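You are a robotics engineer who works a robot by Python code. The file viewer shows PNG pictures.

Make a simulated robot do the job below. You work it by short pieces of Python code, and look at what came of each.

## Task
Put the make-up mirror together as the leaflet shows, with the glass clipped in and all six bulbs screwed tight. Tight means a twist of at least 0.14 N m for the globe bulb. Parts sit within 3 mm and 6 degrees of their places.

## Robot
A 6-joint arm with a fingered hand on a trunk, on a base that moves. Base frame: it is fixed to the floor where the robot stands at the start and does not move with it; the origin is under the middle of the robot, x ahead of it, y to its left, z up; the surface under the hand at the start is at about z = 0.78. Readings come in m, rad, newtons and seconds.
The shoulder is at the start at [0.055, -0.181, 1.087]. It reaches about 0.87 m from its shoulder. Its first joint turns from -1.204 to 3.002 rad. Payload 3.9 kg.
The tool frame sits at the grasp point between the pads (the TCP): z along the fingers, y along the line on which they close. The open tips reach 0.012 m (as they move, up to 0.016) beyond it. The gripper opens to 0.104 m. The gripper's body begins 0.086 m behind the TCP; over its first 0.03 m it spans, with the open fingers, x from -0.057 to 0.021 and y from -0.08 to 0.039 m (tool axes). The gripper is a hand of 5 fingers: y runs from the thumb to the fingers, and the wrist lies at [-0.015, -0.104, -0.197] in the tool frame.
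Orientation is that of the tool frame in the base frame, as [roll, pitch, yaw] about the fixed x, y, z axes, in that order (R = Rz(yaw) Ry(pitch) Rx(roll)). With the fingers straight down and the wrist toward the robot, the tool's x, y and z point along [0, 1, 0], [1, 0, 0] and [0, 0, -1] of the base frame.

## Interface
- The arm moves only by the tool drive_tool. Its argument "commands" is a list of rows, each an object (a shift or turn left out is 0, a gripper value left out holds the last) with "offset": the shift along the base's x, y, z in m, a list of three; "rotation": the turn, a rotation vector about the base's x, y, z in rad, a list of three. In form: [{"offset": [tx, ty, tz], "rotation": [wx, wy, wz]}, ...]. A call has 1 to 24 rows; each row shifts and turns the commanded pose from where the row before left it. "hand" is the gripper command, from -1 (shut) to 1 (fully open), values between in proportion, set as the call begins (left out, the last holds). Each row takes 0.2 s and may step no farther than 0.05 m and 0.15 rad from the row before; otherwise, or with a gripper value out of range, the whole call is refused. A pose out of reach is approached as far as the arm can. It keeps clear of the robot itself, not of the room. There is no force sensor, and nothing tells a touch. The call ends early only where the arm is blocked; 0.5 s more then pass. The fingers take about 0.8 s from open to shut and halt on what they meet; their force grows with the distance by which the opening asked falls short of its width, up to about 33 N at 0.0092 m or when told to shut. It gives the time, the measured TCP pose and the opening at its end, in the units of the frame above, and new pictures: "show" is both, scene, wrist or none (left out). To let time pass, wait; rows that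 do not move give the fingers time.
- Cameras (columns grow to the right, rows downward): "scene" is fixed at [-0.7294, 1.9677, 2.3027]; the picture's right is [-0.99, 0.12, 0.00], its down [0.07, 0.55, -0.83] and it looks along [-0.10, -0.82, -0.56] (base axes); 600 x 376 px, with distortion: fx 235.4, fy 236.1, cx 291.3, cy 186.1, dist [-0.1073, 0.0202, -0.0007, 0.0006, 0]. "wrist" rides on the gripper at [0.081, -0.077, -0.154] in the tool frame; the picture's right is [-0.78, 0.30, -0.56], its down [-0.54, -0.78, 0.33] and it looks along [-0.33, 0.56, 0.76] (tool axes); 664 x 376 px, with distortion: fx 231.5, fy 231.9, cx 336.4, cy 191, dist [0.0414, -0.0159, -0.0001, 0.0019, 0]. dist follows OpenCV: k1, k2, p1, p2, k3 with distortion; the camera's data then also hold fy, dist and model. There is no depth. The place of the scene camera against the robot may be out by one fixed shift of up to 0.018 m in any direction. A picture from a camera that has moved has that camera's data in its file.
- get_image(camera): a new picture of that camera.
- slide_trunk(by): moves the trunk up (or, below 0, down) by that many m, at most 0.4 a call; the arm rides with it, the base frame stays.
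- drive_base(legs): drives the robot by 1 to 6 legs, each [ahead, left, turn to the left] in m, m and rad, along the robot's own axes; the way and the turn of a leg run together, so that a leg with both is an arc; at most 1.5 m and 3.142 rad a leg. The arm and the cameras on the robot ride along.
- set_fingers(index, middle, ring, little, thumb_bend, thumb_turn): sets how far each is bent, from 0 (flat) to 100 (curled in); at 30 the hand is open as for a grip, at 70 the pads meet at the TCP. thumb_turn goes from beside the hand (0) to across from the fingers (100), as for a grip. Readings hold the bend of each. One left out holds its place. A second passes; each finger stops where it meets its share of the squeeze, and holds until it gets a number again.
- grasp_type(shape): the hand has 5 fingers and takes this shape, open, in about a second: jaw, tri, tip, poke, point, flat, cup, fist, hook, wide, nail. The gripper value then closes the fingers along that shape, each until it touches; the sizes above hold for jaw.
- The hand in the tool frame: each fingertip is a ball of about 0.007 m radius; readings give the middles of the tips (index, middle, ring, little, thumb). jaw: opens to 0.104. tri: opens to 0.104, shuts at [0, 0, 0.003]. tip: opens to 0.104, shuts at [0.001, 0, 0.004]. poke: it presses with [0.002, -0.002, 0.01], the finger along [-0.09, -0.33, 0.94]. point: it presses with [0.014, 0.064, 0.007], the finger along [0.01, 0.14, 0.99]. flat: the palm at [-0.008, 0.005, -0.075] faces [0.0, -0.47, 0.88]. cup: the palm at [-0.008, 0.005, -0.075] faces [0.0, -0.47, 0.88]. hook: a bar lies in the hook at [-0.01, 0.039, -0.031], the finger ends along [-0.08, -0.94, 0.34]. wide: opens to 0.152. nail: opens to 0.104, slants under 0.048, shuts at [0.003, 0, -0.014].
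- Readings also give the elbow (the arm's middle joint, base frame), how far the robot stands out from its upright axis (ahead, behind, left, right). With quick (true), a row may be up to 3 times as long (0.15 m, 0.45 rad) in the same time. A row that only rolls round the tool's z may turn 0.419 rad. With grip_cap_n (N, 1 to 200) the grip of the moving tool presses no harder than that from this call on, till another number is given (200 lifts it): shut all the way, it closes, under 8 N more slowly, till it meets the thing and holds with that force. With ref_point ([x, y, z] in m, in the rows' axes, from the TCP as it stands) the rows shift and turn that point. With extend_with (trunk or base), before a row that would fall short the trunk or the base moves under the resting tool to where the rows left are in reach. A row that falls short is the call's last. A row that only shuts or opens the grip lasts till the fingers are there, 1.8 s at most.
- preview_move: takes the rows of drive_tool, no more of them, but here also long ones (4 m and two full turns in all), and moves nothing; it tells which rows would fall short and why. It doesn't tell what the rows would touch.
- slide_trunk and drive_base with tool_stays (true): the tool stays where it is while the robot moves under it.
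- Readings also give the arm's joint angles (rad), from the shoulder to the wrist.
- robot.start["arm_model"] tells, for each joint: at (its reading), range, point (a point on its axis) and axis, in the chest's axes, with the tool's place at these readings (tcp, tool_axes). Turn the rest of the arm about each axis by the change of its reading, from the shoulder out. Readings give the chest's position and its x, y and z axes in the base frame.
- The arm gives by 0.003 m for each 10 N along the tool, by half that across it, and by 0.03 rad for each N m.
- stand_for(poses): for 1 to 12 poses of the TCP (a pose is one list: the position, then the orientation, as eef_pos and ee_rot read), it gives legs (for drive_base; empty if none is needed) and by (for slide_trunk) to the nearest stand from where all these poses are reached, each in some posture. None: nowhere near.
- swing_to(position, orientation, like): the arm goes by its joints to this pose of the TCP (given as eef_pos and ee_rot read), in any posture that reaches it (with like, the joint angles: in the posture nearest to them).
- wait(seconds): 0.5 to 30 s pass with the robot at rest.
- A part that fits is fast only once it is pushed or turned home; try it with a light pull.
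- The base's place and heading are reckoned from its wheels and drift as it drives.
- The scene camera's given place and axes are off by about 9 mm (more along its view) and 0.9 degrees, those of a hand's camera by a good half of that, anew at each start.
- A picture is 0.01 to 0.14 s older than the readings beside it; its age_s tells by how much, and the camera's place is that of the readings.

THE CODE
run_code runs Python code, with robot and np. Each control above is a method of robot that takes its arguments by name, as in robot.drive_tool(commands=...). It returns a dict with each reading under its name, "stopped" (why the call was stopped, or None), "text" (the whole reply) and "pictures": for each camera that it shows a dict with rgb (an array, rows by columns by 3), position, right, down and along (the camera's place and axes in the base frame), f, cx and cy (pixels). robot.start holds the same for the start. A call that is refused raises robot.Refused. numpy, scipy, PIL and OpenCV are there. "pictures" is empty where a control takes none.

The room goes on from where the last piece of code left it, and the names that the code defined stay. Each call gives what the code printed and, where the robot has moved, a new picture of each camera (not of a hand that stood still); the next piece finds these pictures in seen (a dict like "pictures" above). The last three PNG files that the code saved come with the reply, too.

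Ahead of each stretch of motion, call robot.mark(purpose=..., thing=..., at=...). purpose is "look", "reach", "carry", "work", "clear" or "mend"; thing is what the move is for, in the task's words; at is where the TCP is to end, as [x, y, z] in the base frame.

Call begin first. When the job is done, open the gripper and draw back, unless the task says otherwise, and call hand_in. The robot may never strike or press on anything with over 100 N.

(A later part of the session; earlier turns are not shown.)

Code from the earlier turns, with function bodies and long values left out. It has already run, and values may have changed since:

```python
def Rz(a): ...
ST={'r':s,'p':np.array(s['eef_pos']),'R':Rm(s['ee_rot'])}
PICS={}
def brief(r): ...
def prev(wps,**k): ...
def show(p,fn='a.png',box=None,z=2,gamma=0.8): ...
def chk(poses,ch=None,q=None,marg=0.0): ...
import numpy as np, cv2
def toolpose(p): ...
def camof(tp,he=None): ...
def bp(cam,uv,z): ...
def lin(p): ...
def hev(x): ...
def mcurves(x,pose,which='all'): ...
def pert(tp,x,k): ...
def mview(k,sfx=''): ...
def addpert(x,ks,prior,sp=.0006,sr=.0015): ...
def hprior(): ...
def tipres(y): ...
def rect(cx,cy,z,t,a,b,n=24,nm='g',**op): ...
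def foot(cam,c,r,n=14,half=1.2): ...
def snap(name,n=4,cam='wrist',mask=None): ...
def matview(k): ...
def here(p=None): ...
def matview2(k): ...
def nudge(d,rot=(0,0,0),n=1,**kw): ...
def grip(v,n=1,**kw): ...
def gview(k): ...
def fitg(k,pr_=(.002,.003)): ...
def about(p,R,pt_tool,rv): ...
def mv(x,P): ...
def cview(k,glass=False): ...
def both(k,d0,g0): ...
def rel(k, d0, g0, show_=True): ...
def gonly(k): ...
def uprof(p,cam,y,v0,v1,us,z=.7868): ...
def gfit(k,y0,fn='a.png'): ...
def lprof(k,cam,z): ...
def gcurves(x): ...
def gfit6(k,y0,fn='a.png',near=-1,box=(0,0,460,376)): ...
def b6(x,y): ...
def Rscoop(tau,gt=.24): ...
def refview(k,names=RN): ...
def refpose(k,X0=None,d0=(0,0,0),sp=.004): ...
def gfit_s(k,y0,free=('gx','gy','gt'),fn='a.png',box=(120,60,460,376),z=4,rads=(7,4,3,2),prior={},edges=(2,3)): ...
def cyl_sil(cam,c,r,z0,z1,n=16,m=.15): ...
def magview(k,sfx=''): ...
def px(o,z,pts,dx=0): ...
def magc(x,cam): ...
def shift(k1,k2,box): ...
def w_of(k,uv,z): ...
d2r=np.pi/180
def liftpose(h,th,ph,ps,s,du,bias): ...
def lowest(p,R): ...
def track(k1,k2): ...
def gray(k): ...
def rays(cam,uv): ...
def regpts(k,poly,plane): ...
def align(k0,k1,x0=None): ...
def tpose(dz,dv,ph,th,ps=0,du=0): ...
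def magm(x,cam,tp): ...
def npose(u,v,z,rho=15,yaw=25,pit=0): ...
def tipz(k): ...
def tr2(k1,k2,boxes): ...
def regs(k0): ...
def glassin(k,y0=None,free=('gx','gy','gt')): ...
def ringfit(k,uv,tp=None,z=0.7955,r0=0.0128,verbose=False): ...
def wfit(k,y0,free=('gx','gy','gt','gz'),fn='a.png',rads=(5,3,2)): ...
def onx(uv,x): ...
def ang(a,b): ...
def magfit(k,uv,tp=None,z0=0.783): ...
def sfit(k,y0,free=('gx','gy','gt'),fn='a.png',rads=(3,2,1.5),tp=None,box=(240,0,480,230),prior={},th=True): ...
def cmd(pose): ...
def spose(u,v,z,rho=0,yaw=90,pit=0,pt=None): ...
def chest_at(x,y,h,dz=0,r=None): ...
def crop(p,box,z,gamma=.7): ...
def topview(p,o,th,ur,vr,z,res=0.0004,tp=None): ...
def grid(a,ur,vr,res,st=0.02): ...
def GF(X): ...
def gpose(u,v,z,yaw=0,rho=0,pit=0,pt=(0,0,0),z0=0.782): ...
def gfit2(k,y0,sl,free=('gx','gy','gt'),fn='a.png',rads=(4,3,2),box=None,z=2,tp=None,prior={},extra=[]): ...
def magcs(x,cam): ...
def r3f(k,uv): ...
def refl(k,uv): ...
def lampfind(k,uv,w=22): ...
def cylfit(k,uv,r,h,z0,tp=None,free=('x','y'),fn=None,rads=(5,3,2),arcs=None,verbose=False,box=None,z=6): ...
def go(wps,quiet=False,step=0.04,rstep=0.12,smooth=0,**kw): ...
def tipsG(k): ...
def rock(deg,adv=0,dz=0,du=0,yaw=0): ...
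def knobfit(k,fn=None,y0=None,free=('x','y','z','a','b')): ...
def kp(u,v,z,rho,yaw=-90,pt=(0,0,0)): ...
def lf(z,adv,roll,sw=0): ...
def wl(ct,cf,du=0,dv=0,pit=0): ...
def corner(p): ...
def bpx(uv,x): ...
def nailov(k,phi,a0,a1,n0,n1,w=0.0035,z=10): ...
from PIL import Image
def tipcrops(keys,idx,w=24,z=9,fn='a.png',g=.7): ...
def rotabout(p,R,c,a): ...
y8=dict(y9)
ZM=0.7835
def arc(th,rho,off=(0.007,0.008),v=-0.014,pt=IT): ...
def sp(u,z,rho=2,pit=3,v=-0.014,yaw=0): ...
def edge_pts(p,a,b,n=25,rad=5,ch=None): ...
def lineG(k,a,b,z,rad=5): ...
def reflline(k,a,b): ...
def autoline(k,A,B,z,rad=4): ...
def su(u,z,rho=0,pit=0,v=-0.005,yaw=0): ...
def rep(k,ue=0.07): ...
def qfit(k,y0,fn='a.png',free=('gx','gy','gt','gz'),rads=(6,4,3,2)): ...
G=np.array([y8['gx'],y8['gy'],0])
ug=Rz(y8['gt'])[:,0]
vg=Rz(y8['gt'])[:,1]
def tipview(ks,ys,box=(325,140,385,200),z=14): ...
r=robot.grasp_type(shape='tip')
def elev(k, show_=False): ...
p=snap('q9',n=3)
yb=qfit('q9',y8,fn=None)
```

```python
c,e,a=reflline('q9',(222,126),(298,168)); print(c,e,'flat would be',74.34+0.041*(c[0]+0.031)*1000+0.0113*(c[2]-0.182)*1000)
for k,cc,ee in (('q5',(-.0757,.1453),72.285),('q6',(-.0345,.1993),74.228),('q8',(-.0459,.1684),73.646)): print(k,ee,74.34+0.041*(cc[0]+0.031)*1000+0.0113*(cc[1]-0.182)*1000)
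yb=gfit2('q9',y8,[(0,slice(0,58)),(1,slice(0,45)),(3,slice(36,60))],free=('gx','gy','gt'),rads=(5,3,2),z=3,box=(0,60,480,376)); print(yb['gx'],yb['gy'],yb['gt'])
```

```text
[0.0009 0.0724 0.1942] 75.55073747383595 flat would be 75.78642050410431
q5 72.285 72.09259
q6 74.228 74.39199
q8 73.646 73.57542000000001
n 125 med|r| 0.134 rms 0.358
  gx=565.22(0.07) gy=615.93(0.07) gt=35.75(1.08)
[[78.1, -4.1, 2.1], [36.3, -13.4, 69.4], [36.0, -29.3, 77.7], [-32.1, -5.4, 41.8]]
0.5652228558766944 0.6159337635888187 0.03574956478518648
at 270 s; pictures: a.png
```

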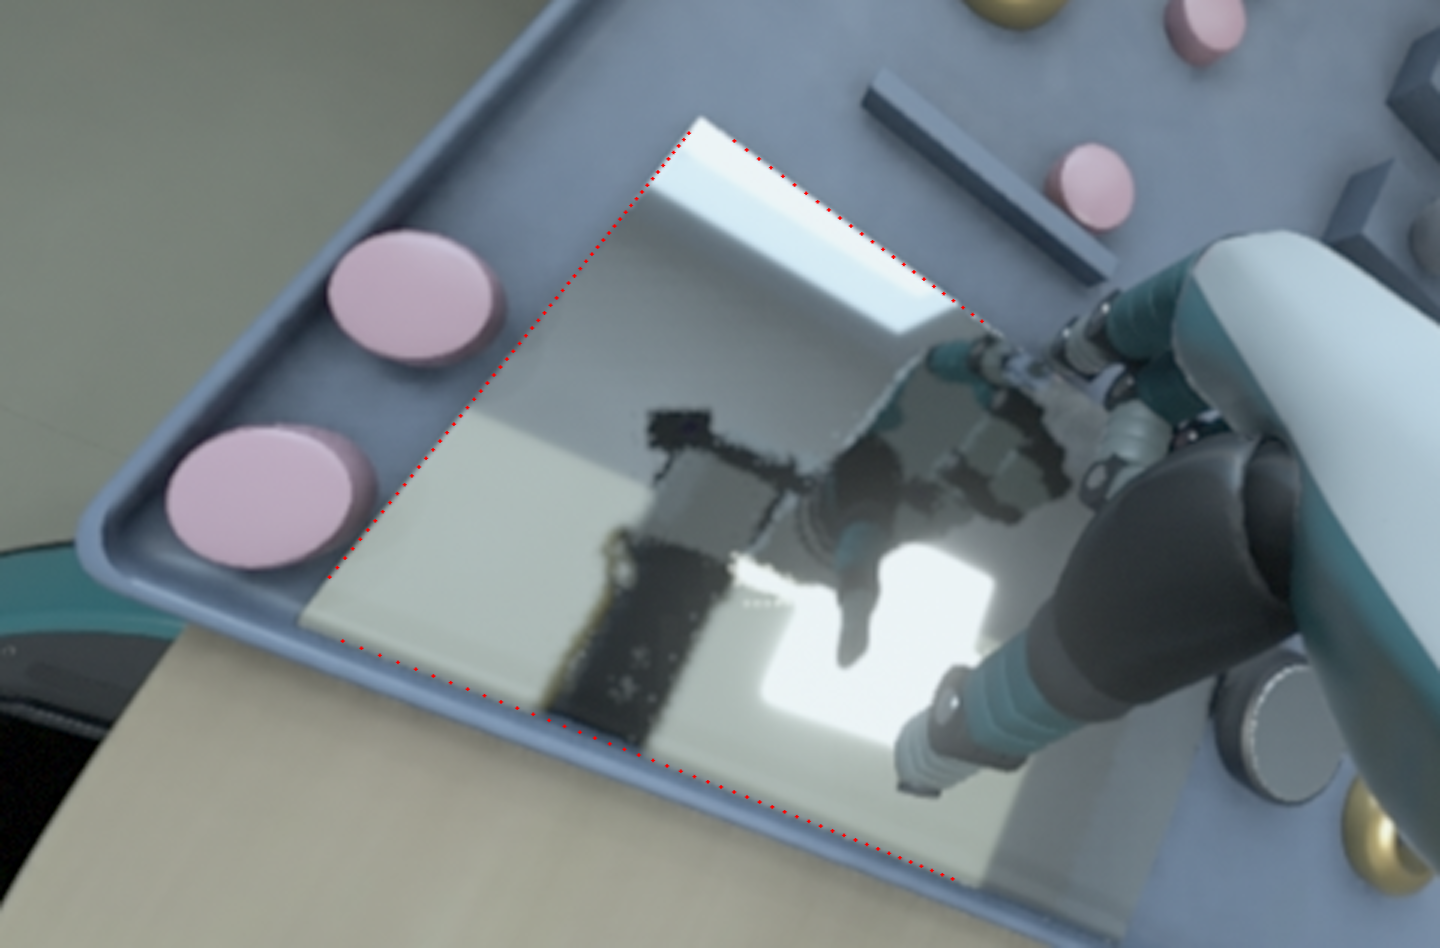

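```python
go([su(0.055,-0.016,-24),su(0.054,-0.006,-22)],step=0.003)
p=snap('q10',n=2); yb=gfit2('q10',y8,[(0,slice(0,58)),(1,slice(0,45)),(3,slice(36,60))],free=('gx','gy','gt'),rads=(12,8,5,3,2),fn=None); print(yb['gx'],yb['gy'],yb['gt'],ST['r']['fingertips'][0])
go([su(0.054,0.008,-21),su(0.051,0.017,-26)],step=0.003)
p=snap('q11',n=2); tipsG('q11'); print(ST['r']['fingertips'][0])
Image.fromarray(np.hstack([crop(PICS[k],(40,60,450,350),2.2) for k in ('q10','q11')])).save('a.png')
```

```text
t 272.0 pos [0.5746, 0.6094, 0.8121] rot [-2.809, -0.003, 1.609] gap 0.0977 q [0.485, 0.148, 0.0, 1.581, 0.124, -1.7, 0.077] stopped None
  err mm [9.  0.7 9.5] rad [ 0.005 -0.051 -0.001]
q10 3 tcp [0.5742 0.6126 0.8116] err mm [8.6087 3.8479 9.0115] rot err [ 0.0085 -0.0483 -0.0059]
n 85 med|r| 0.202 rms 0.6
  gx=571.78(0.16) gy=616.20(0.07) gt=51.22(1.69)
[[49.2, -4.2, 4.2], [14.1, -13.2, 70.4], [13.4, -29.0, 78.7], [-53.9, -3.8, 42.3]]
0.5717832991178629 0.616201737409535 0.051221777148041846 [0.0003, 0.0512, 0.004]
t 274.6 pos [0.5654, 0.609, 0.8291] rot [-2.691, 0.003, 1.608] gap 0.0986 q [0.56, 0.141, 0.0, 1.532, 0.119, -1.847, 0.07] stopped None
  err mm [1.  0.3 0. ] rad [-0.003 -0.003 -0.002]
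q11 3 tcp [0.5673 0.6105 0.8288] err mm [ 2.9334  1.7831 -0.236 ] rot err [-0.0004  0.001  -0.0047]
q11 [[53.5, -6.4, 18.2], [20.0, -15.0, 89.3], [20.6, -30.8, 97.7], [-51.0, -6.7, 69.5]]
[-0.0001, 0.0576, 0.0021]
at 275 s; pictures: scene, wrist, a.png
```

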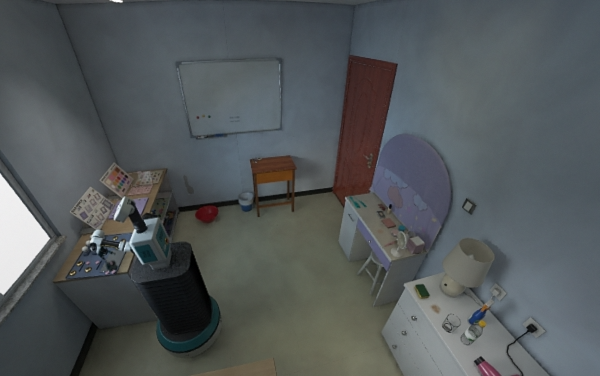

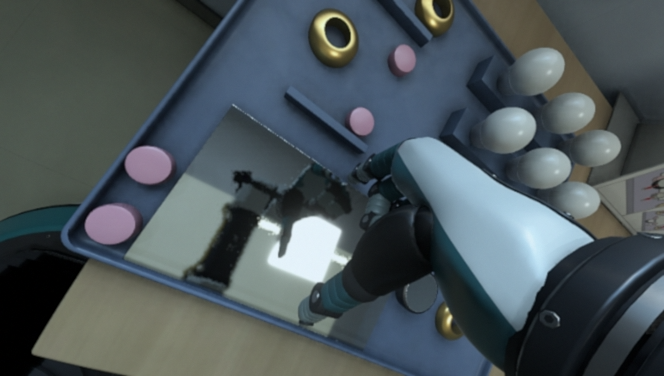

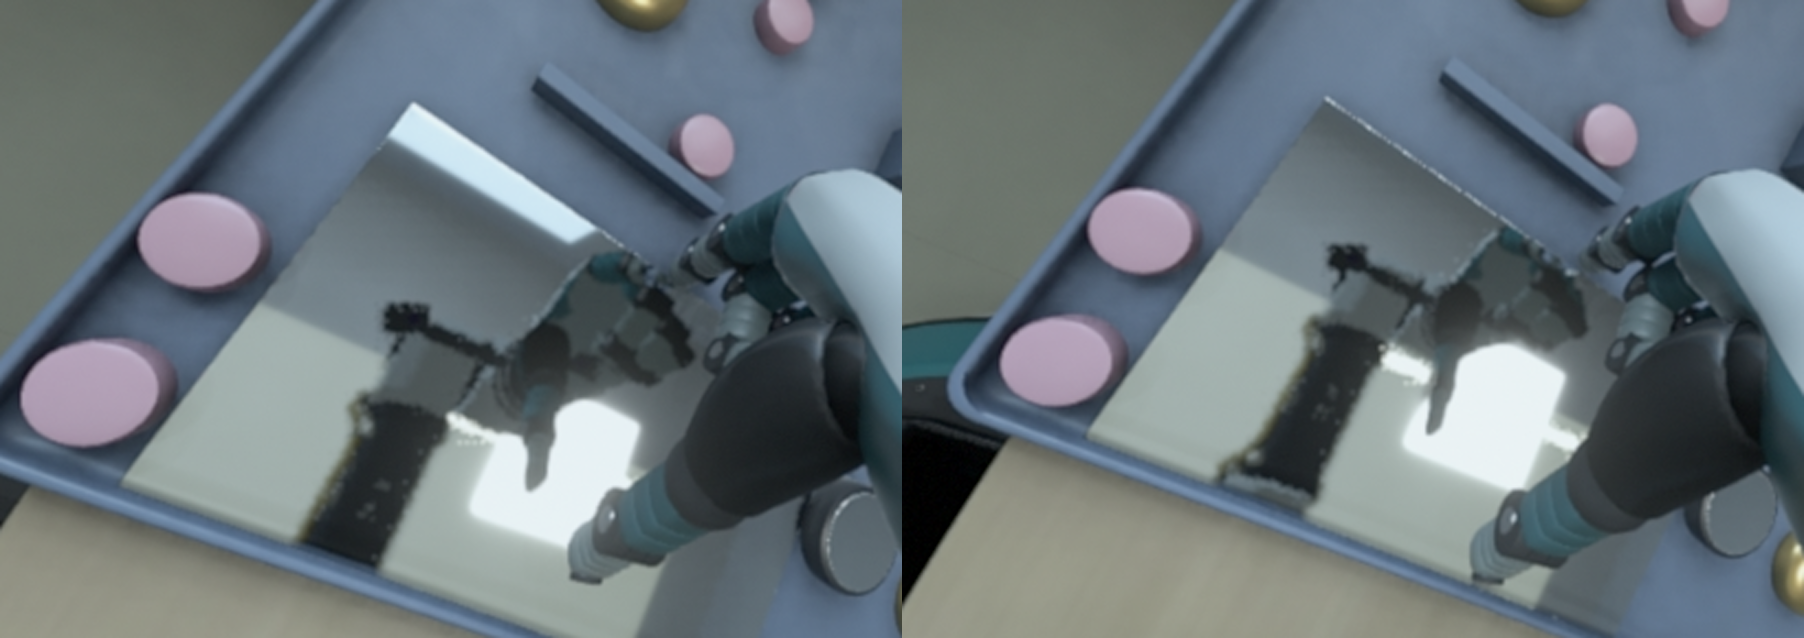

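```python
def cornfit(k,c_farleft,c_nearleft,fn='a.png',sl=None,free=('gx','gy','gt')):
    cam=camof(toolpose(PICS[k])); A,B=bp(cam,np.array([c_farleft,c_nearleft],float),y8['gz']); d=A-B; th=np.arctan2(d[1],d[0]); print('len',np.linalg.norm(d))
    c=(A+B)/2-0.1148*Rz(th)[:,1]; y0=dict(y8); y0.update(gx=c[0],gy=c[1],gt=th)
    y=gfit2(k,y0,sl or [(0,slice(0,58)),(1,slice(0,45)),(3,slice(36,60))],free=free,rads=(4,3,2),z=3,box=(0,60,480,376),fn=fn); print(y['gx'],y['gy'],y['gt'],y['gz']); return y
ya=cornfit('q10',(227.5,106),(96,279.5),fn='b.png')
yb=cornfit('q11',(233,104),(124,258))
c,e,a=reflline('q10',(220,126),(293,168)); print(c,e,'flat would be',74.34+0.041*(c[0]+0.031)*1000+0.0113*(c[2]-0.182)*1000)
```

```text
len 0.1393076861631873
n 126 med|r| 0.115 rms 0.476
  gx=545.20(0.07) gy=614.79(0.06) gt=48.28(1.00)
[[75.9, -3.9, 4.2], [40.7, -13.0, 70.4], [40.1, -28.9, 78.7], [-27.3, -3.8, 42.3]]
0.5452037912668469 0.6147880364002893 0.04827615901829378 0.7868
len 0.13999235378528385
n 125 med|r| 0.215 rms 0.389
  gx=541.42(0.10) gy=612.71(0.06) gt=60.23(1.33)
[[76.5, -5.2, 14.9], [42.9, -13.1, 86.0], [43.1, -28.9, 94.4], [-27.9, -3.3, 66.2]]
0.5414169559956549 0.6127069297218907 0.06022582331866483 0.7868
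[-0.0149  0.0732  0.1948] 75.12305617160956 flat would be 75.14345855873326
at 275 s; pictures: b.png, a.png
```

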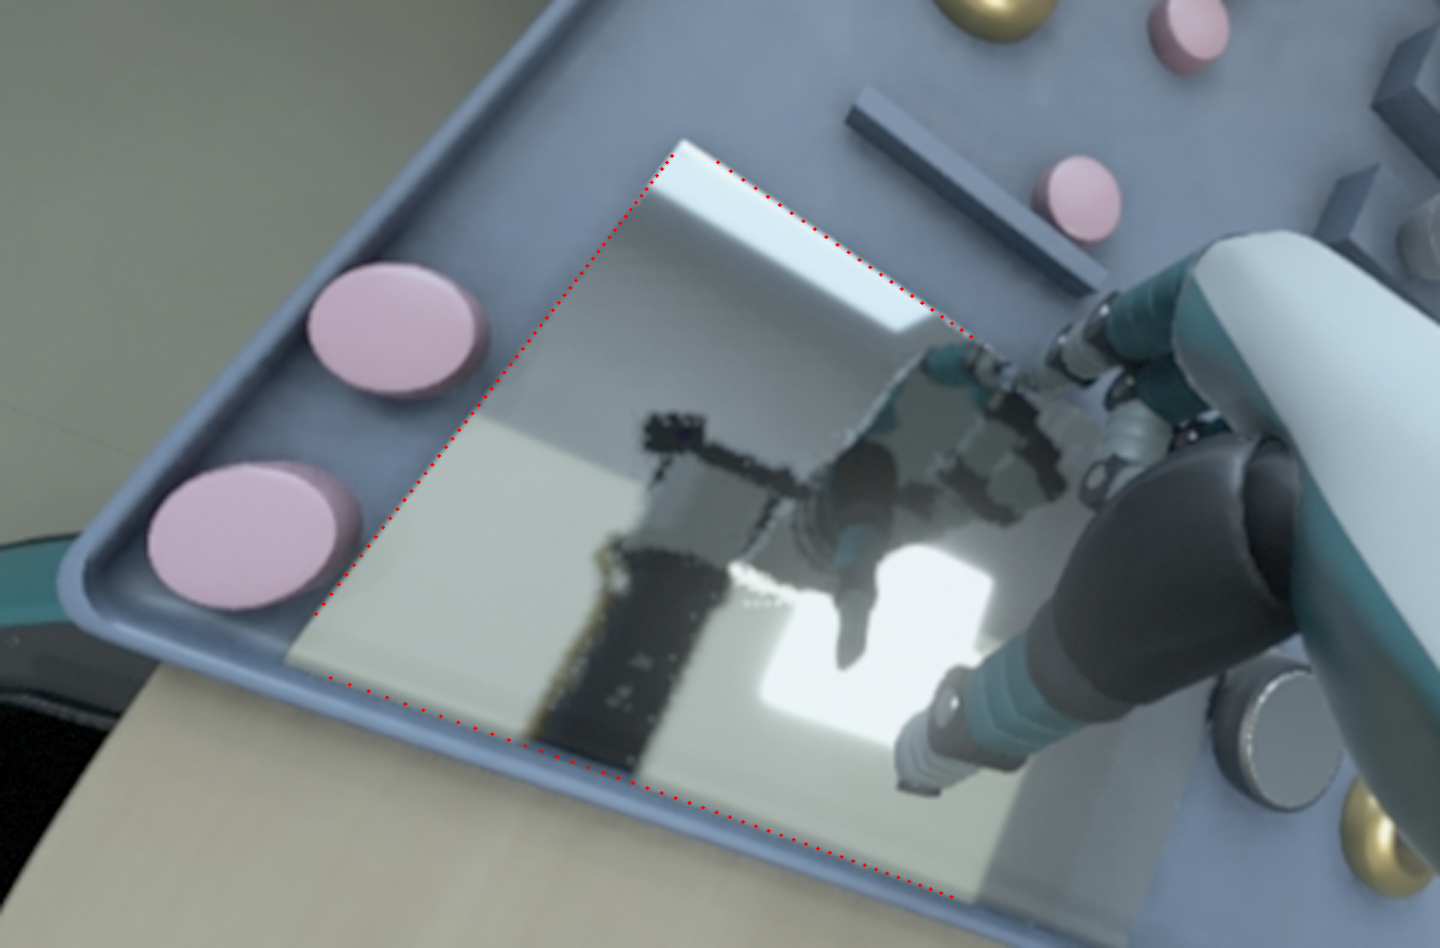

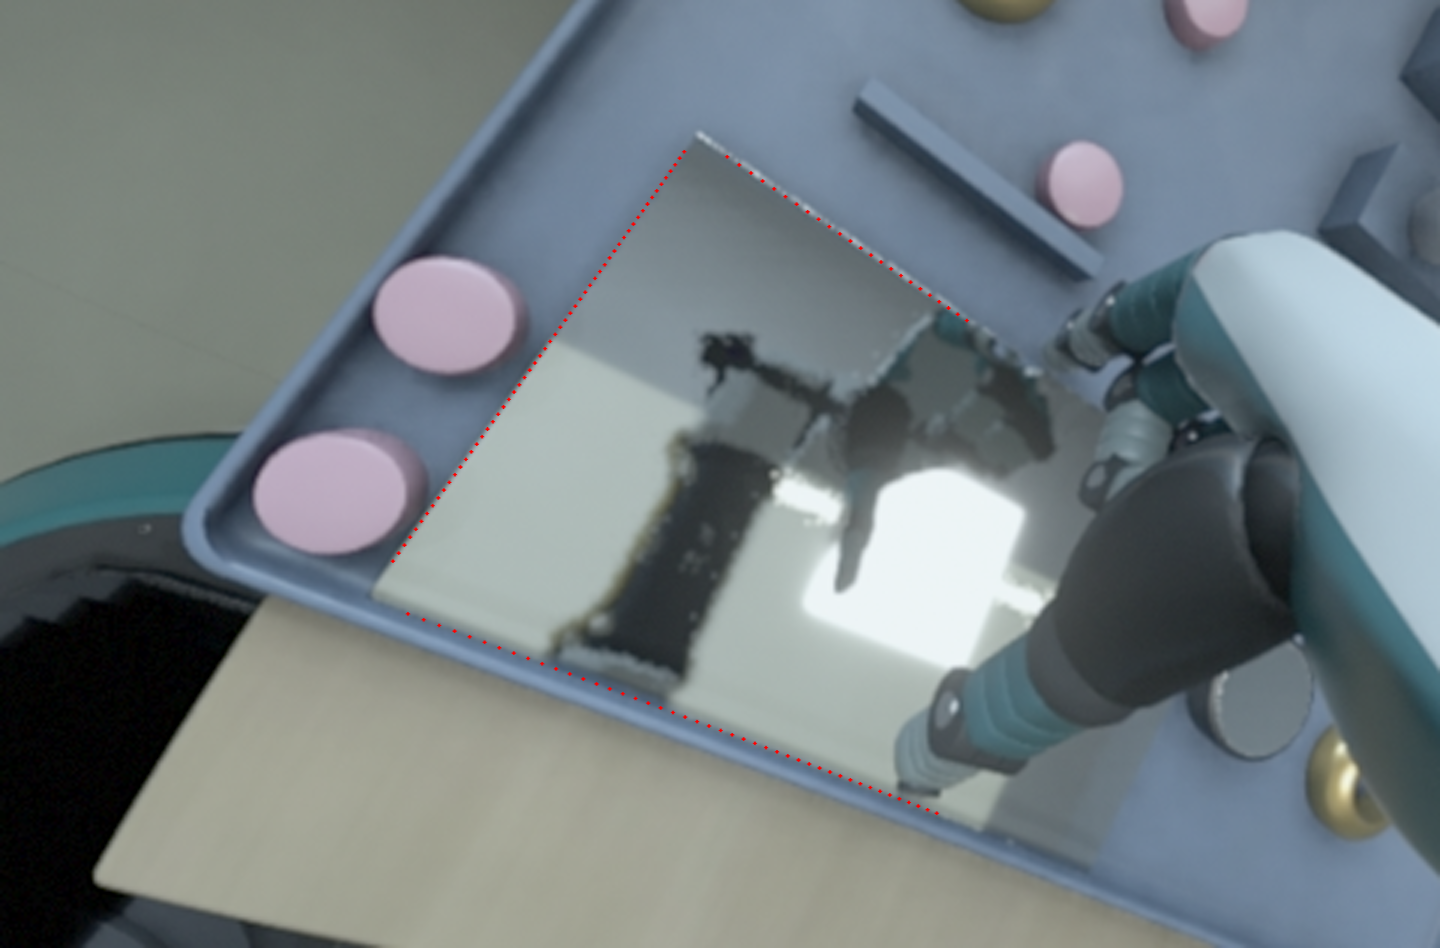

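```python
def setG(y):
    global G,ug,vg
    y8.update({k:y[k] for k in ('gx','gy','gt')}); G=np.array([y8['gx'],y8['gy'],0]); ug=Rz(y8['gt'])[:,0]; vg=Rz(y8['gt'])[:,1]
setG(yb); IU=np.array([0,0.058,0.0028]); OFF=np.array([0.002,0.002,-0.0005])
def sq(u,z,rho=-11,pit=4,yaw=-90,v=-0.005,pt=None):
    p,R=gpose(u,v,z,yaw,rho,pit,IU if pt is None else pt,ZM); return p-OFF,R
def arcp(th,e_off,n_off):
    t=th*d2r; return np.array([-0.07,0])+(0.14+e_off)*np.array([np.cos(t),np.sin(t)])+n_off*np.array([-np.sin(t),np.cos(t)])
w=[sq(0.082,0.024,-18,2,-45),sq(0.082,0.014)]
prev(w+[sq(0.06,-0.02),sq(*arcp(35,-0.015,-0.003),pit=-22),sq(*arcp(60,-0.03,-0.007),rho=-18,pit=-20),sq(*arcp(70,-0.03,-0.007),rho=-18,pit=0,yaw=0)],step=.05,rstep=.2)
```

```text
24 would fall short: row 12, 13, 14, 15, 16, 17, 18, 19, 20, 21, 22, 23, 24 (row 12: joint 5 at its end (1 is at the shoulder); short by 0.003 m and 0.017 rad; another posture of the arm reaches the last pose; with extend_with the robot looks for a place from which the rows are in reach)
fingertips at the last pose, as now bent (base frame): [[0.515, 0.606, 0.886], [0.472, 0.594, 0.952], [0.473, 0.578, 0.96], [0.474, 0.567, 0.966], [0.404, 0.599, 0.922]]
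at 275 s; pictures: scene, wrist
```

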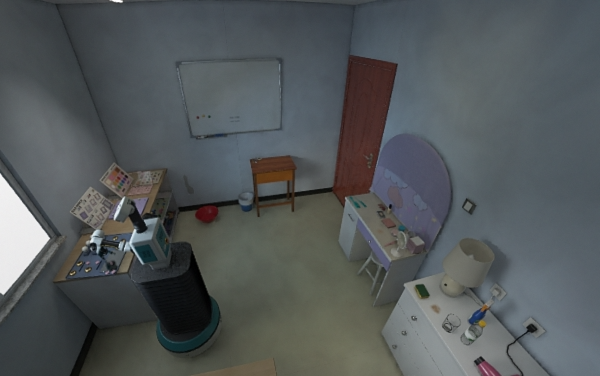

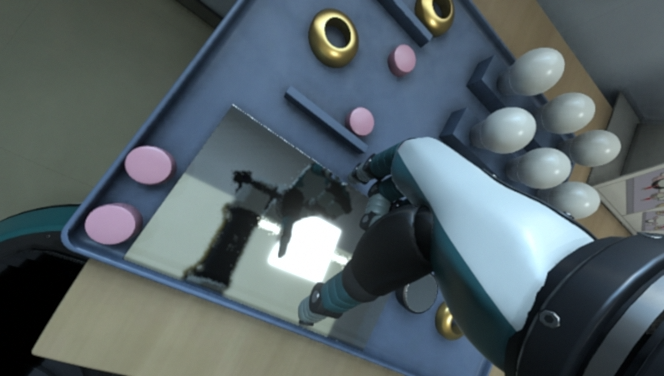

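```python
seq=[sq(0.082,0.024,-18,2,-45),sq(0.082,0.014),sq(0.06,-0.02),sq(*arcp(15,-0.008,0),pit=-15),sq(*arcp(35,-0.015,-0.003),pit=-22),sq(*arcp(60,-0.03,-0.007),rho=-18,pit=-10),sq(*arcp(65,-0.03,-0.007),rho=-18,pit=0,yaw=-45),sq(*arcp(70,-0.03,-0.007),rho=-18,pit=0,yaw=0)]
chk(seq)
for dx,dy,dz in ((0,0,0.08),(0,0,-0.06),(-0.06,0,0),(0,0.08,0),(0,-0.08,0),(-0.05,0,0.1)):
    print(dx,dy,dz); chk(seq[1:],ch=chest_at(0.0337+dx,0.829+dy,0.121,dz))
```

```text
[0.58  0.646 0.829] [ 0.52 -0.01  0.    1.55 -0.24 -1.76  0.78] OK
[0.617 0.667 0.812] [ 0.66 -0.14  0.    1.17 -0.59 -1.75  1.61] OK
[0.595 0.666 0.778] [ 0.57 -0.15  0.    1.21 -0.59 -1.7   1.63] OK
[0.597 0.666 0.832] [ 0.85 -0.12  0.    0.89 -0.54 -1.98  1.53] OK
[0.576 0.664 0.866] [ 0.89 -0.12  0.    0.92 -0.56 -2.01  1.43] FAIL 0.045
[0.531 0.66  0.896] [ 0.68 -0.12  0.    1.51 -0.54 -2.01  1.35] FAIL 0.092
[0.482 0.641 0.901] [ 0.41 -0.06  0.    2.01 -0.36 -2.01  0.63] FAIL 0.036
[0.46  0.601 0.906] [ 0.29  0.3   0.    2.21  0.33 -2.01  0.25] FAIL 0.027
0 0 0.08
[0.617 0.667 0.812] [ 0.63 -0.13  0.    0.96 -0.57 -1.54  1.74] OK
[0.595 0.666 0.778] [ 0.55 -0.13  0.    0.97 -0.58 -1.48  1.76] OK
[0.597 0.666 0.832] [ 0.86 -0.11  0.    0.63 -0.49 -1.75  1.65] OK
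[0.576 0.664 0.866] [ 0.86 -0.11  0.    0.71 -0.5  -1.94  1.56] OK
[0.531 0.66  0.896] [ 0.56 -0.11  0.    1.4  -0.46 -2.01  1.47] FAIL 0.026
[0.482 0.641 0.901] [ 0.26 -0.06  0.    1.91 -0.32 -1.88  0.72] OK
[0.46  0.601 0.906] [ 0.15  0.25  0.    2.08  0.23 -1.83  0.18] OK
0 0 -0.06
[0.617 0.667 0.812] [ 0.72 -0.15  0.    1.27 -0.61 -1.89  1.53] OK
[0.595 0.666 0.778] [ 0.61 -0.16  0.    1.33 -0.62 -1.85  1.54] OK
[0.597 0.666 0.832] [ 0.9  -0.13  0.    0.99 -0.58 -2.01  1.44] FAIL 0.035
[0.576 0.664 0.866] [ 0.96 -0.13  0.    0.99 -0.62 -2.01  1.34] FAIL 0.088
[0.531 0.66  0.896] [ 0.8  -0.13  0.    1.54 -0.62 -2.01  1.25] FAIL 0.138
[0.482 0.641 0.901] [ 0.57 -0.07  0.    2.05 -0.43 -2.01  0.54] FAIL 0.098
[0.46  0.601 0.906] [ 0.45  0.36  0.    2.28  0.46 -2.01  0.35] FAIL 0.097
-0.06 0 0
[0.617 0.667 0.812] [ 0.89 -0.11  0.    0.77 -0.53 -1.6   1.71] OK
[0.595 0.666 0.778] [ 0.78 -0.11  0.    0.84 -0.54 -1.58  1.72] OK
[0.597 0.666 0.832] [ 1.25 -0.09  0.    0.3  -0.44 -1.65  1.7 ] FAIL 0.075
[0.576 0.664 0.866] [ 1.27 -0.09  0.    0.3  -0.44 -1.82  1.62] FAIL 0.051
[0.531 0.66  0.896] [ 0.84 -0.08  0.    1.2  -0.44 -2.01  1.45] FAIL 0.050
[0.482 0.641 0.901] [ 0.54 -0.03  0.    1.78 -0.3  -2.01  0.69] FAIL 0.008
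[0.46  0.601 0.906] [ 0.45  0.24  0.    1.96  0.25 -2.01  0.15] FAIL 0.005
0 0.08 0
[0.617 0.667 0.812] [ 0.63  0.02  0.    1.23 -0.44 -1.75  1.54] OK
[0.595 0.666 0.778] [ 0.54  0.02  0.    1.27 -0.44 -1.7   1.57] OK
[0.597 0.666 0.832] [ 0.83  0.03  0.    0.94 -0.46 -1.96  1.42] OK
[0.576 0.664 0.866] [ 0.86  0.03  0.    0.97 -0.5  -2.01  1.33] FAIL 0.037
[0.531 0.66  0.896] [ 0.65  0.09  0.    1.55 -0.35 -2.01  1.33] FAIL 0.098
[0.482 0.641 0.901] [ 0.34  0.31  0.    2.07  0.07 -2.01  0.84] FAIL 0.041
[0.46  0.601 0.906] [ 0.1   0.89  0.    2.2   0.83 -1.71  0.53] OK
0 -0.08 0
[0.617 0.667 0.812] [ 0.71 -0.3   0.    1.05 -0.7  -1.73  1.72] OK
[0.595 0.666 0.778] [ 0.61 -0.3   0.    1.09 -0.72 -1.68  1.74] OK
[0.597 0.666 0.832] [ 0.92 -0.26  0.    0.74 -0.57 -1.96  1.66] OK
[0.576 0.664 0.866] [ 0.95 -0.26  0.    0.78 -0.58 -2.01  1.58] FAIL 0.042
[0.531 0.66  0.896] [ 0.7  -0.31  0.    1.41 -0.68 -2.01  1.44] FAIL 0.077
[0.482 0.641 0.901] [ 0.43 -0.37  0.    1.91 -0.68 -1.99  0.57] OK
[0.46  0.601 0.906] [ 0.38 -0.14  0.    2.13 -0.19 -2.01 -0.04] FAIL 0.037
-0.05 0 0.1
[0.617 0.667 0.812] [ 0.92 -0.1   0.    0.37 -0.55 -1.28  1.89] OK
[0.595 0.666 0.778] [ 0.83 -0.1   0.    0.42 -0.56 -1.25  1.91] OK
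[0.597 0.666 0.832] [ 1.25 -0.09  0.    0.3  -0.45 -1.37  1.83] FAIL 0.125
[0.576 0.664 0.866] [ 1.24 -0.09  0.    0.3  -0.42 -1.58  1.73] FAIL 0.155
[0.531 0.66  0.896] [ 0.7  -0.08  0.    1.1  -0.4  -1.94  1.55] OK
[0.482 0.641 0.901] [ 0.37 -0.03  0.    1.69 -0.28 -1.77  0.76] OK
[0.46  0.601 0.906] [ 0.27  0.21  0.    1.85  0.19 -1.74  0.11] OK
at 275 s; pictures: none, as the robot has not moved
```

```python
chk(seq,ch=chest_at(0.0337,0.829,0.121,0.10))
robot.mark(purpose='mend',thing='glass: set the side of the index at its far edge',at=sq(0.082,0.014)[0].tolist())
r=robot.slide_trunk(by=0.10,tool_stays=True); print(r['text'][:400]); ST['r']=r; brief(r); print((np.array(r['eef_pos'])-ST['p'])*1000)
```

```text
[0.58  0.646 0.829] [ 0.44 -0.01  0.    1.33 -0.23 -1.47  0.85] OK
[0.617 0.667 0.812] [ 0.64 -0.13  0.    0.88 -0.56 -1.48  1.77] OK
[0.595 0.666 0.778] [ 0.56 -0.13  0.    0.89 -0.58 -1.42  1.8 ] OK
[0.597 0.666 0.832] [ 0.88 -0.11  0.    0.51 -0.48 -1.67  1.69] OK
[0.576 0.664 0.866] [ 0.87 -0.11  0.    0.63 -0.49 -1.87  1.59] OK
[0.531 0.66  0.896] [ 0.54 -0.11  0.    1.36 -0.45 -2.01  1.49] FAIL 0.009
[0.482 0.641 0.901] [ 0.23 -0.06  0.    1.87 -0.31 -1.82  0.74] OK
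[0.46  0.601 0.906] [ 0.12  0.24  0.    2.04  0.21 -1.77  0.16] OK
time: 276.7
eef_pos: [0.566, 0.6092, 0.8265]
ee_rot: [-2.686, 0.0, 1.606]
finger_gap: 0.0986
shape: tip
bend: [31.0, 93.0, 95.0, 96.0, 33.0, 97.0]
fingertips: [[-0.0001, 0.0576, 0.0021], [-0.0089, -0.0037, -0.0471], [-0.0247, -0.0068, -0.0549], [-0.0357, -0.0081, -0.0611], [-0.0009, -0.0588, 0.0019]]
joint angles: [0.49, 0.115, 0.0, 1.227, 0.093, -1.522, 0.044]
elbow: [0.2493, 0.6385, 1.0384]
trun
t 276.7 pos [0.566, 0.6092, 0.8265] rot [-2.686, 0.0, 1.606] gap 0.0986 q [0.49, 0.115, 0.0, 1.227, 0.093, -1.522, 0.044] stopped None
[ 1.6079  0.5261 -2.58  ]
at 277 s; pictures: scene, wrist
```

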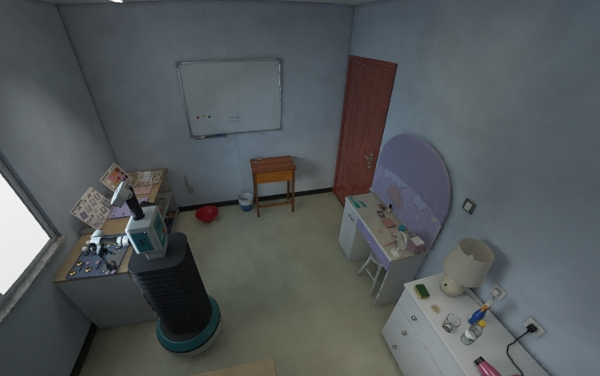

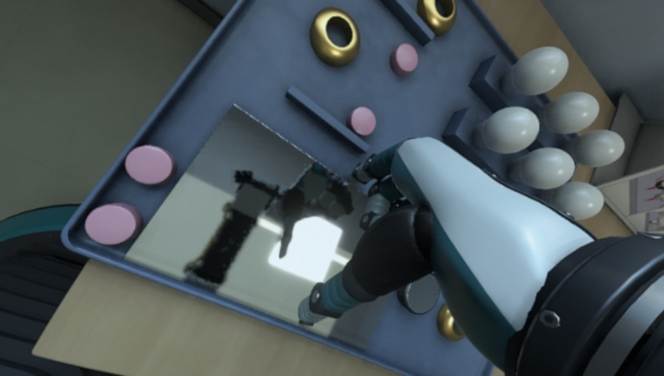

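```python
go([sq(0.082,0.026,-18,2,-45),sq(0.082,0.016)],rstep=0.14)
p=snap('r1'); tipsG('r1')
yb=gfit2('r1',y8,[(0,slice(0,60)),(1,slice(0,60)),(2,slice(0,60)),(3,slice(0,60))],free=('gx','gy','gt'),rads=(6,4,3,2),z=2); print(yb['gx'],yb['gy'],yb['gt'])
```

```text
t 279.5 pos [0.6203, 0.6677, 0.8139] rot [-2.948, -0.073, 0.059] gap 0.0986 q [0.639, -0.129, 0.0, 0.81, -0.569, -1.459, 1.796] stopped None
  err mm [3.1 0.8 0.1] rad [ 0.002 -0.003 -0.001]
r1 5 tcp [0.6211 0.6679 0.8134] err mm [ 3.9037  1.0249 -0.3323] rot err [ 0.0007 -0.0085 -0.0042]
r1 [[83.6, -5.8, 16.9], [70.3, 45.0, 76.0], [53.9, 46.6, 83.0], [81.5, 108.4, 39.2]]
n 148 med|r| 0.615 rms 1.057
  gx=544.47(0.13) gy=611.89(0.17) gt=66.12(1.58)
[[80.5, -5.3, 13.6], [67.6, 45.6, 72.7], [51.2, 47.3, 79.7], [79.1, 108.9, 35.9]]
0.5444724471199072 0.6118931775914398 0.06611617322808458
at 279 s; pictures: scene, wrist, a.png
```

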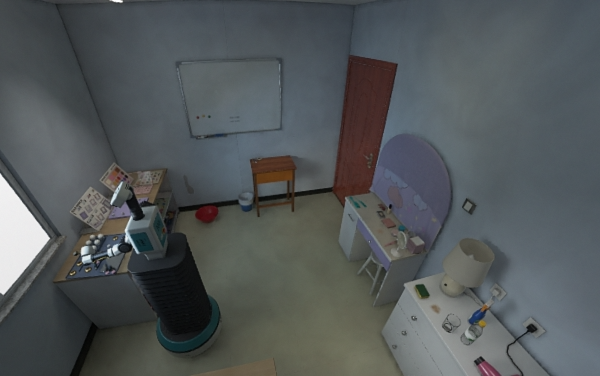

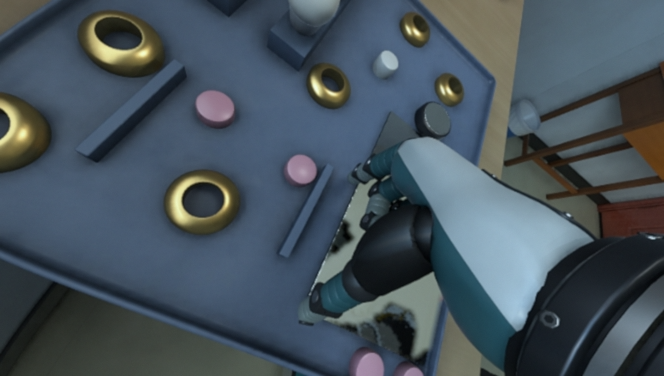

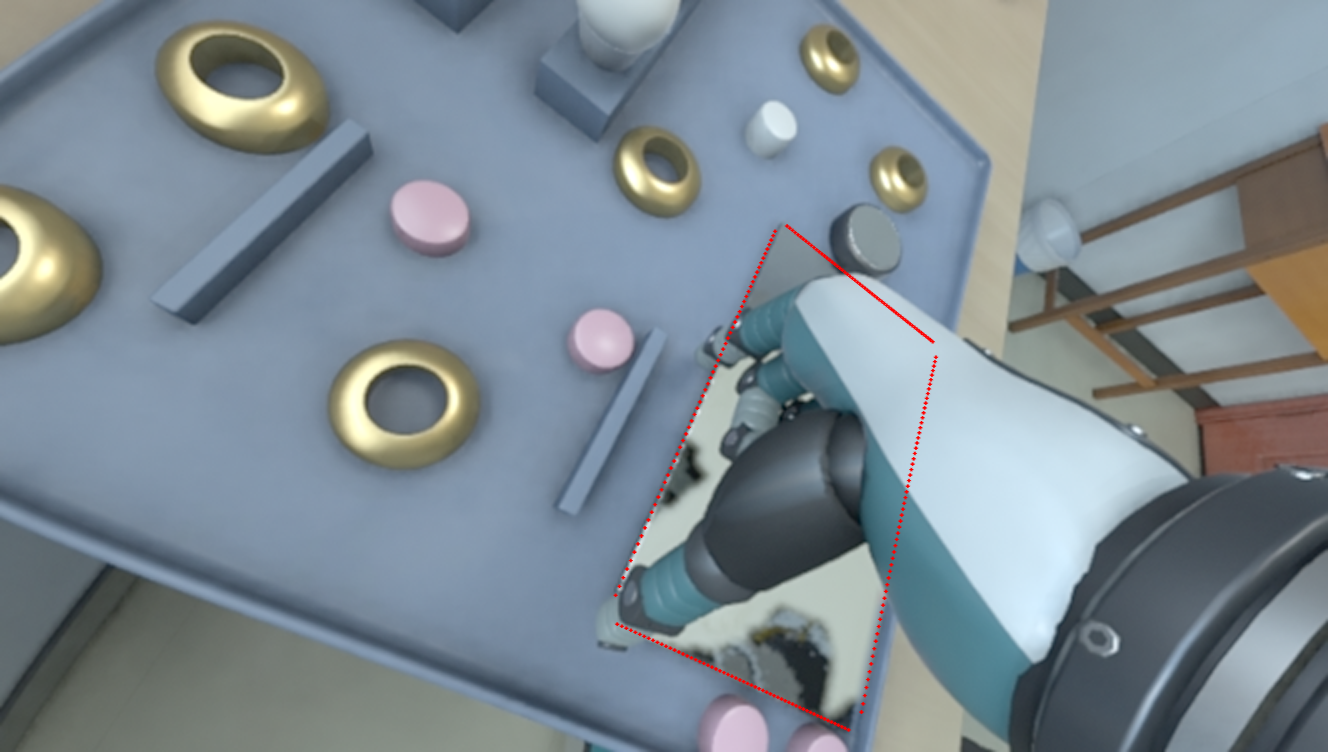

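```python
SL=[(3,slice(0,14)),(3,slice(32,56)),(0,slice(12,28)),(2,slice(44,60)),(1,slice(0,25))]
def rfit(k,y0=None,fn='a.png',free=('gx','gy','gt'),rads=(4,3,2),sl=None):
    y=gfit2(k,y0 or y8,sl or SL,free=free,rads=rads,z=4,box=(250,70,520,376),fn=fn); print({a:round(float(y[a]),4) for a in free}); return y
yb=rfit('r1',yb,fn=None)
```

```text
n 82 med|r| 0.258 rms 0.756
  gx=544.52(0.13) gy=611.41(0.25) gt=66.44(1.65)
[[80.5, -4.8, 13.6], [67.6, 46.1, 72.7], [51.2, 47.8, 79.7], [79.1, 109.4, 35.9]]
{'gx': 0.5445, 'gy': 0.6114, 'gt': 0.0664}
at 279 s; pictures: none, as the robot has not moved
```

```python
robot.mark(purpose='work',thing='glass: lift its far edge with the side of the index',at=sq(0.06,0.02)[0].tolist())
go([sq(0.080,0.0065),sq(0.0735,0.006)],step=0.005)
p=snap('r2',n=3); ya=rfit('r2',yb,fn=None); print(ST['r']['fingertips'][0])
go([sq(0.070,-0.008),sq(0.066,-0.022,-11.5)],step=0.006)
p=snap('r3',n=3); ya=rfit('r3',ya); print(ST['r']['fingertips'][0])
```

```text
t 280.5 pos [0.611, 0.6669, 0.8034] rot [-2.951, -0.075, 0.065] gap 0.0988 q [0.607, -0.127, 0.0, 0.827, -0.572, -1.443, 1.794] stopped None
  err mm [ 2.3  0.5 -0.4] rad [-0.001 -0.005  0.005]
r2 4 tcp [0.6146 0.6673 0.8037] err mm [ 5.8585  0.8728 -0.0836] rot err [ 0.0015 -0.0087  0.0007]
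n 77 med|r| 0.288 rms 0.733
  gx=545.56(0.12) gy=611.97(0.27) gt=64.58(1.48)
[[74.4, -5.8, 3.1], [59.9, 45.4, 63.0], [43.5, 47.0, 70.0], [71.0, 108.8, 26.2]]
{'gx': 0.5456, 'gy': 0.612, 'gt': 0.0646}
[0.0011, 0.0581, 0.0028]
t 282.2 pos [0.6116, 0.6654, 0.7989] rot [-3.018, -0.104, 0.071] gap 0.0969 q [0.613, -0.14, 0.0, 0.757, -0.656, -1.389, 1.855] stopped None
  err mm [10.4 -0.4 22.6] rad [-0.074 -0.039  0.004]
r3 3 tcp [0.6149 0.6652 0.7982] err mm [13.6809 -0.6279 21.9731] rot err [-0.0752 -0.0401  0.0004]
n 84 med|r| 0.298 rms 0.779
  gx=546.15(0.13) gy=613.25(0.12) gt=66.03(1.57)
[[74.0, -9.2, 2.7], [58.2, 45.2, 57.5], [41.7, 47.3, 63.9], [70.5, 105.9, 16.6]]
{'gx': 0.5462, 'gy': 0.6132, 'gt': 0.066}
[0.001, 0.0571, 0.0019]
at 284 s; pictures: scene, wrist, a.png
```

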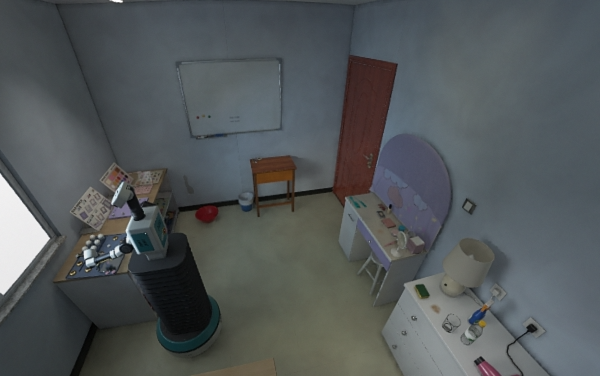

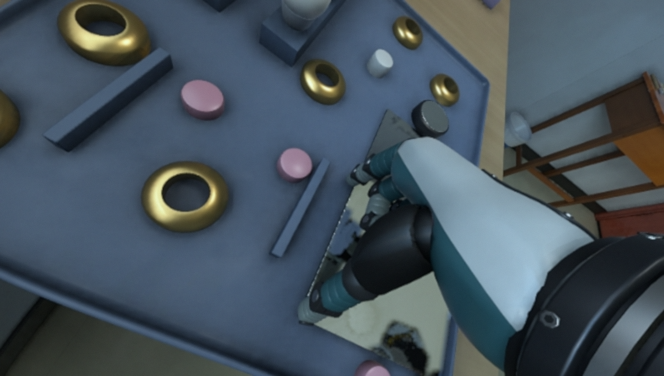

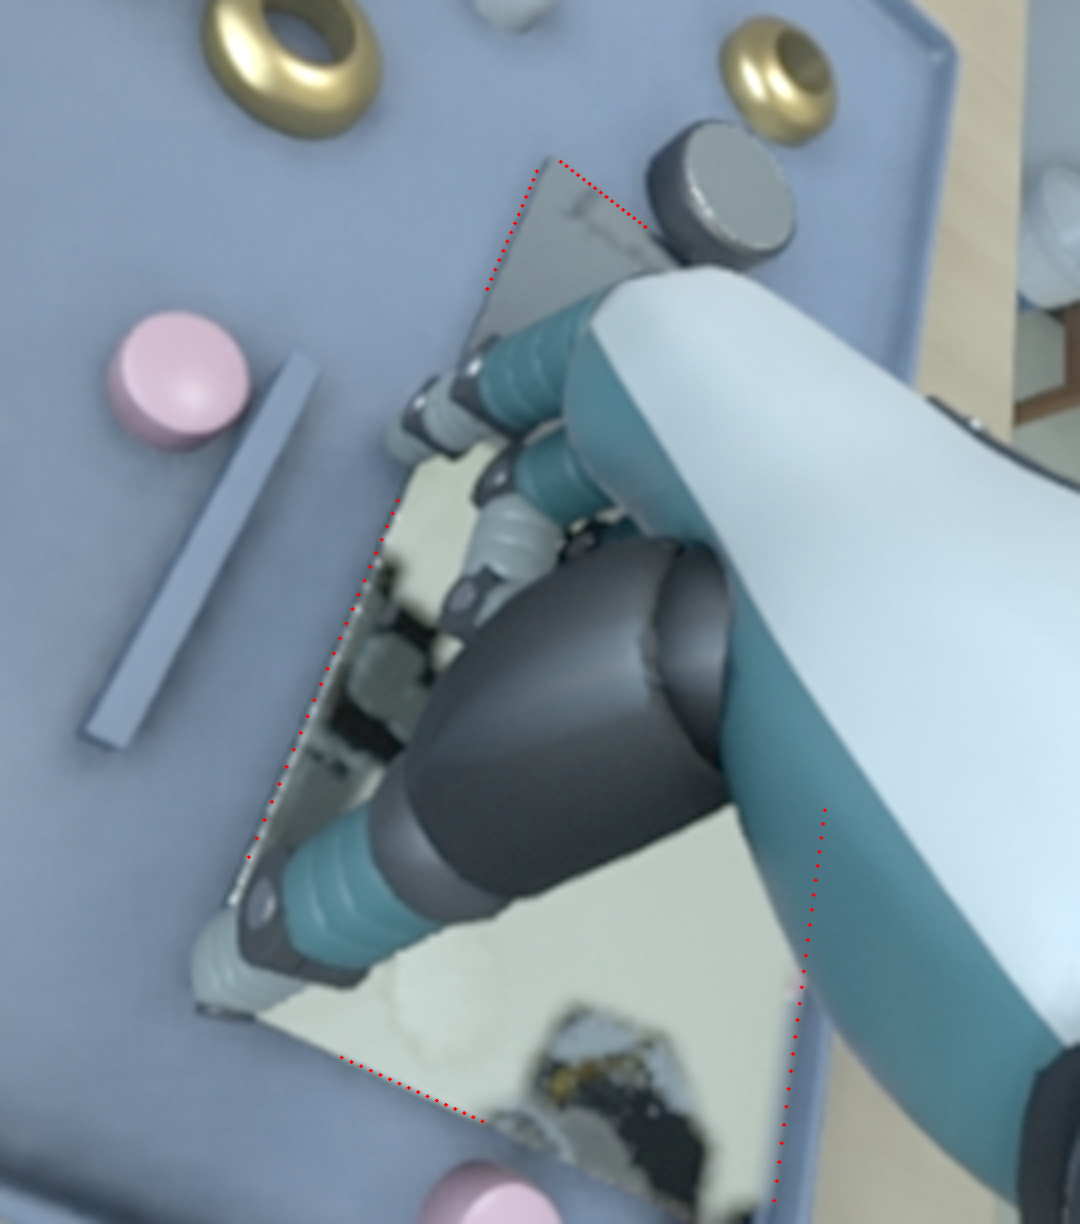

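```python
SL=[(3,slice(0,14)),(3,slice(32,56)),(0,slice(6,24)),(2,slice(44,60)),(1,slice(0,12))]
yr2=rfit('r2',ya,free=('gx','gy','gt','gz'),fn='b.png'); yr3=rfit('r3',ya,free=('gx','gy','gt','gz'))
```

```text
n 81 med|r| 0.214 rms 0.701
  gx=545.78(0.16) gy=613.19(0.14) gt=65.23(1.65) gz=787.74(0.24)
[[74.1, -7.0, 2.2], [59.6, 44.1, 62.1], [43.2, 45.7, 69.0], [70.8, 107.5, 25.3]]
{'gx': 0.5458, 'gy': 0.6132, 'gt': 0.0652, 'gz': 0.7877}
n 84 med|r| 0.207 rms 0.581
  gx=546.23(0.15) gy=613.16(0.13) gt=65.91(1.55) gz=787.05(0.26)
[[74.0, -9.1, 2.5], [58.1, 45.3, 57.2], [41.6, 47.4, 63.6], [70.4, 106.0, 16.4]]
{'gx': 0.5462, 'gy': 0.6132, 'gt': 0.0659, 'gz': 0.787}
at 284 s; pictures: b.png, a.png
```

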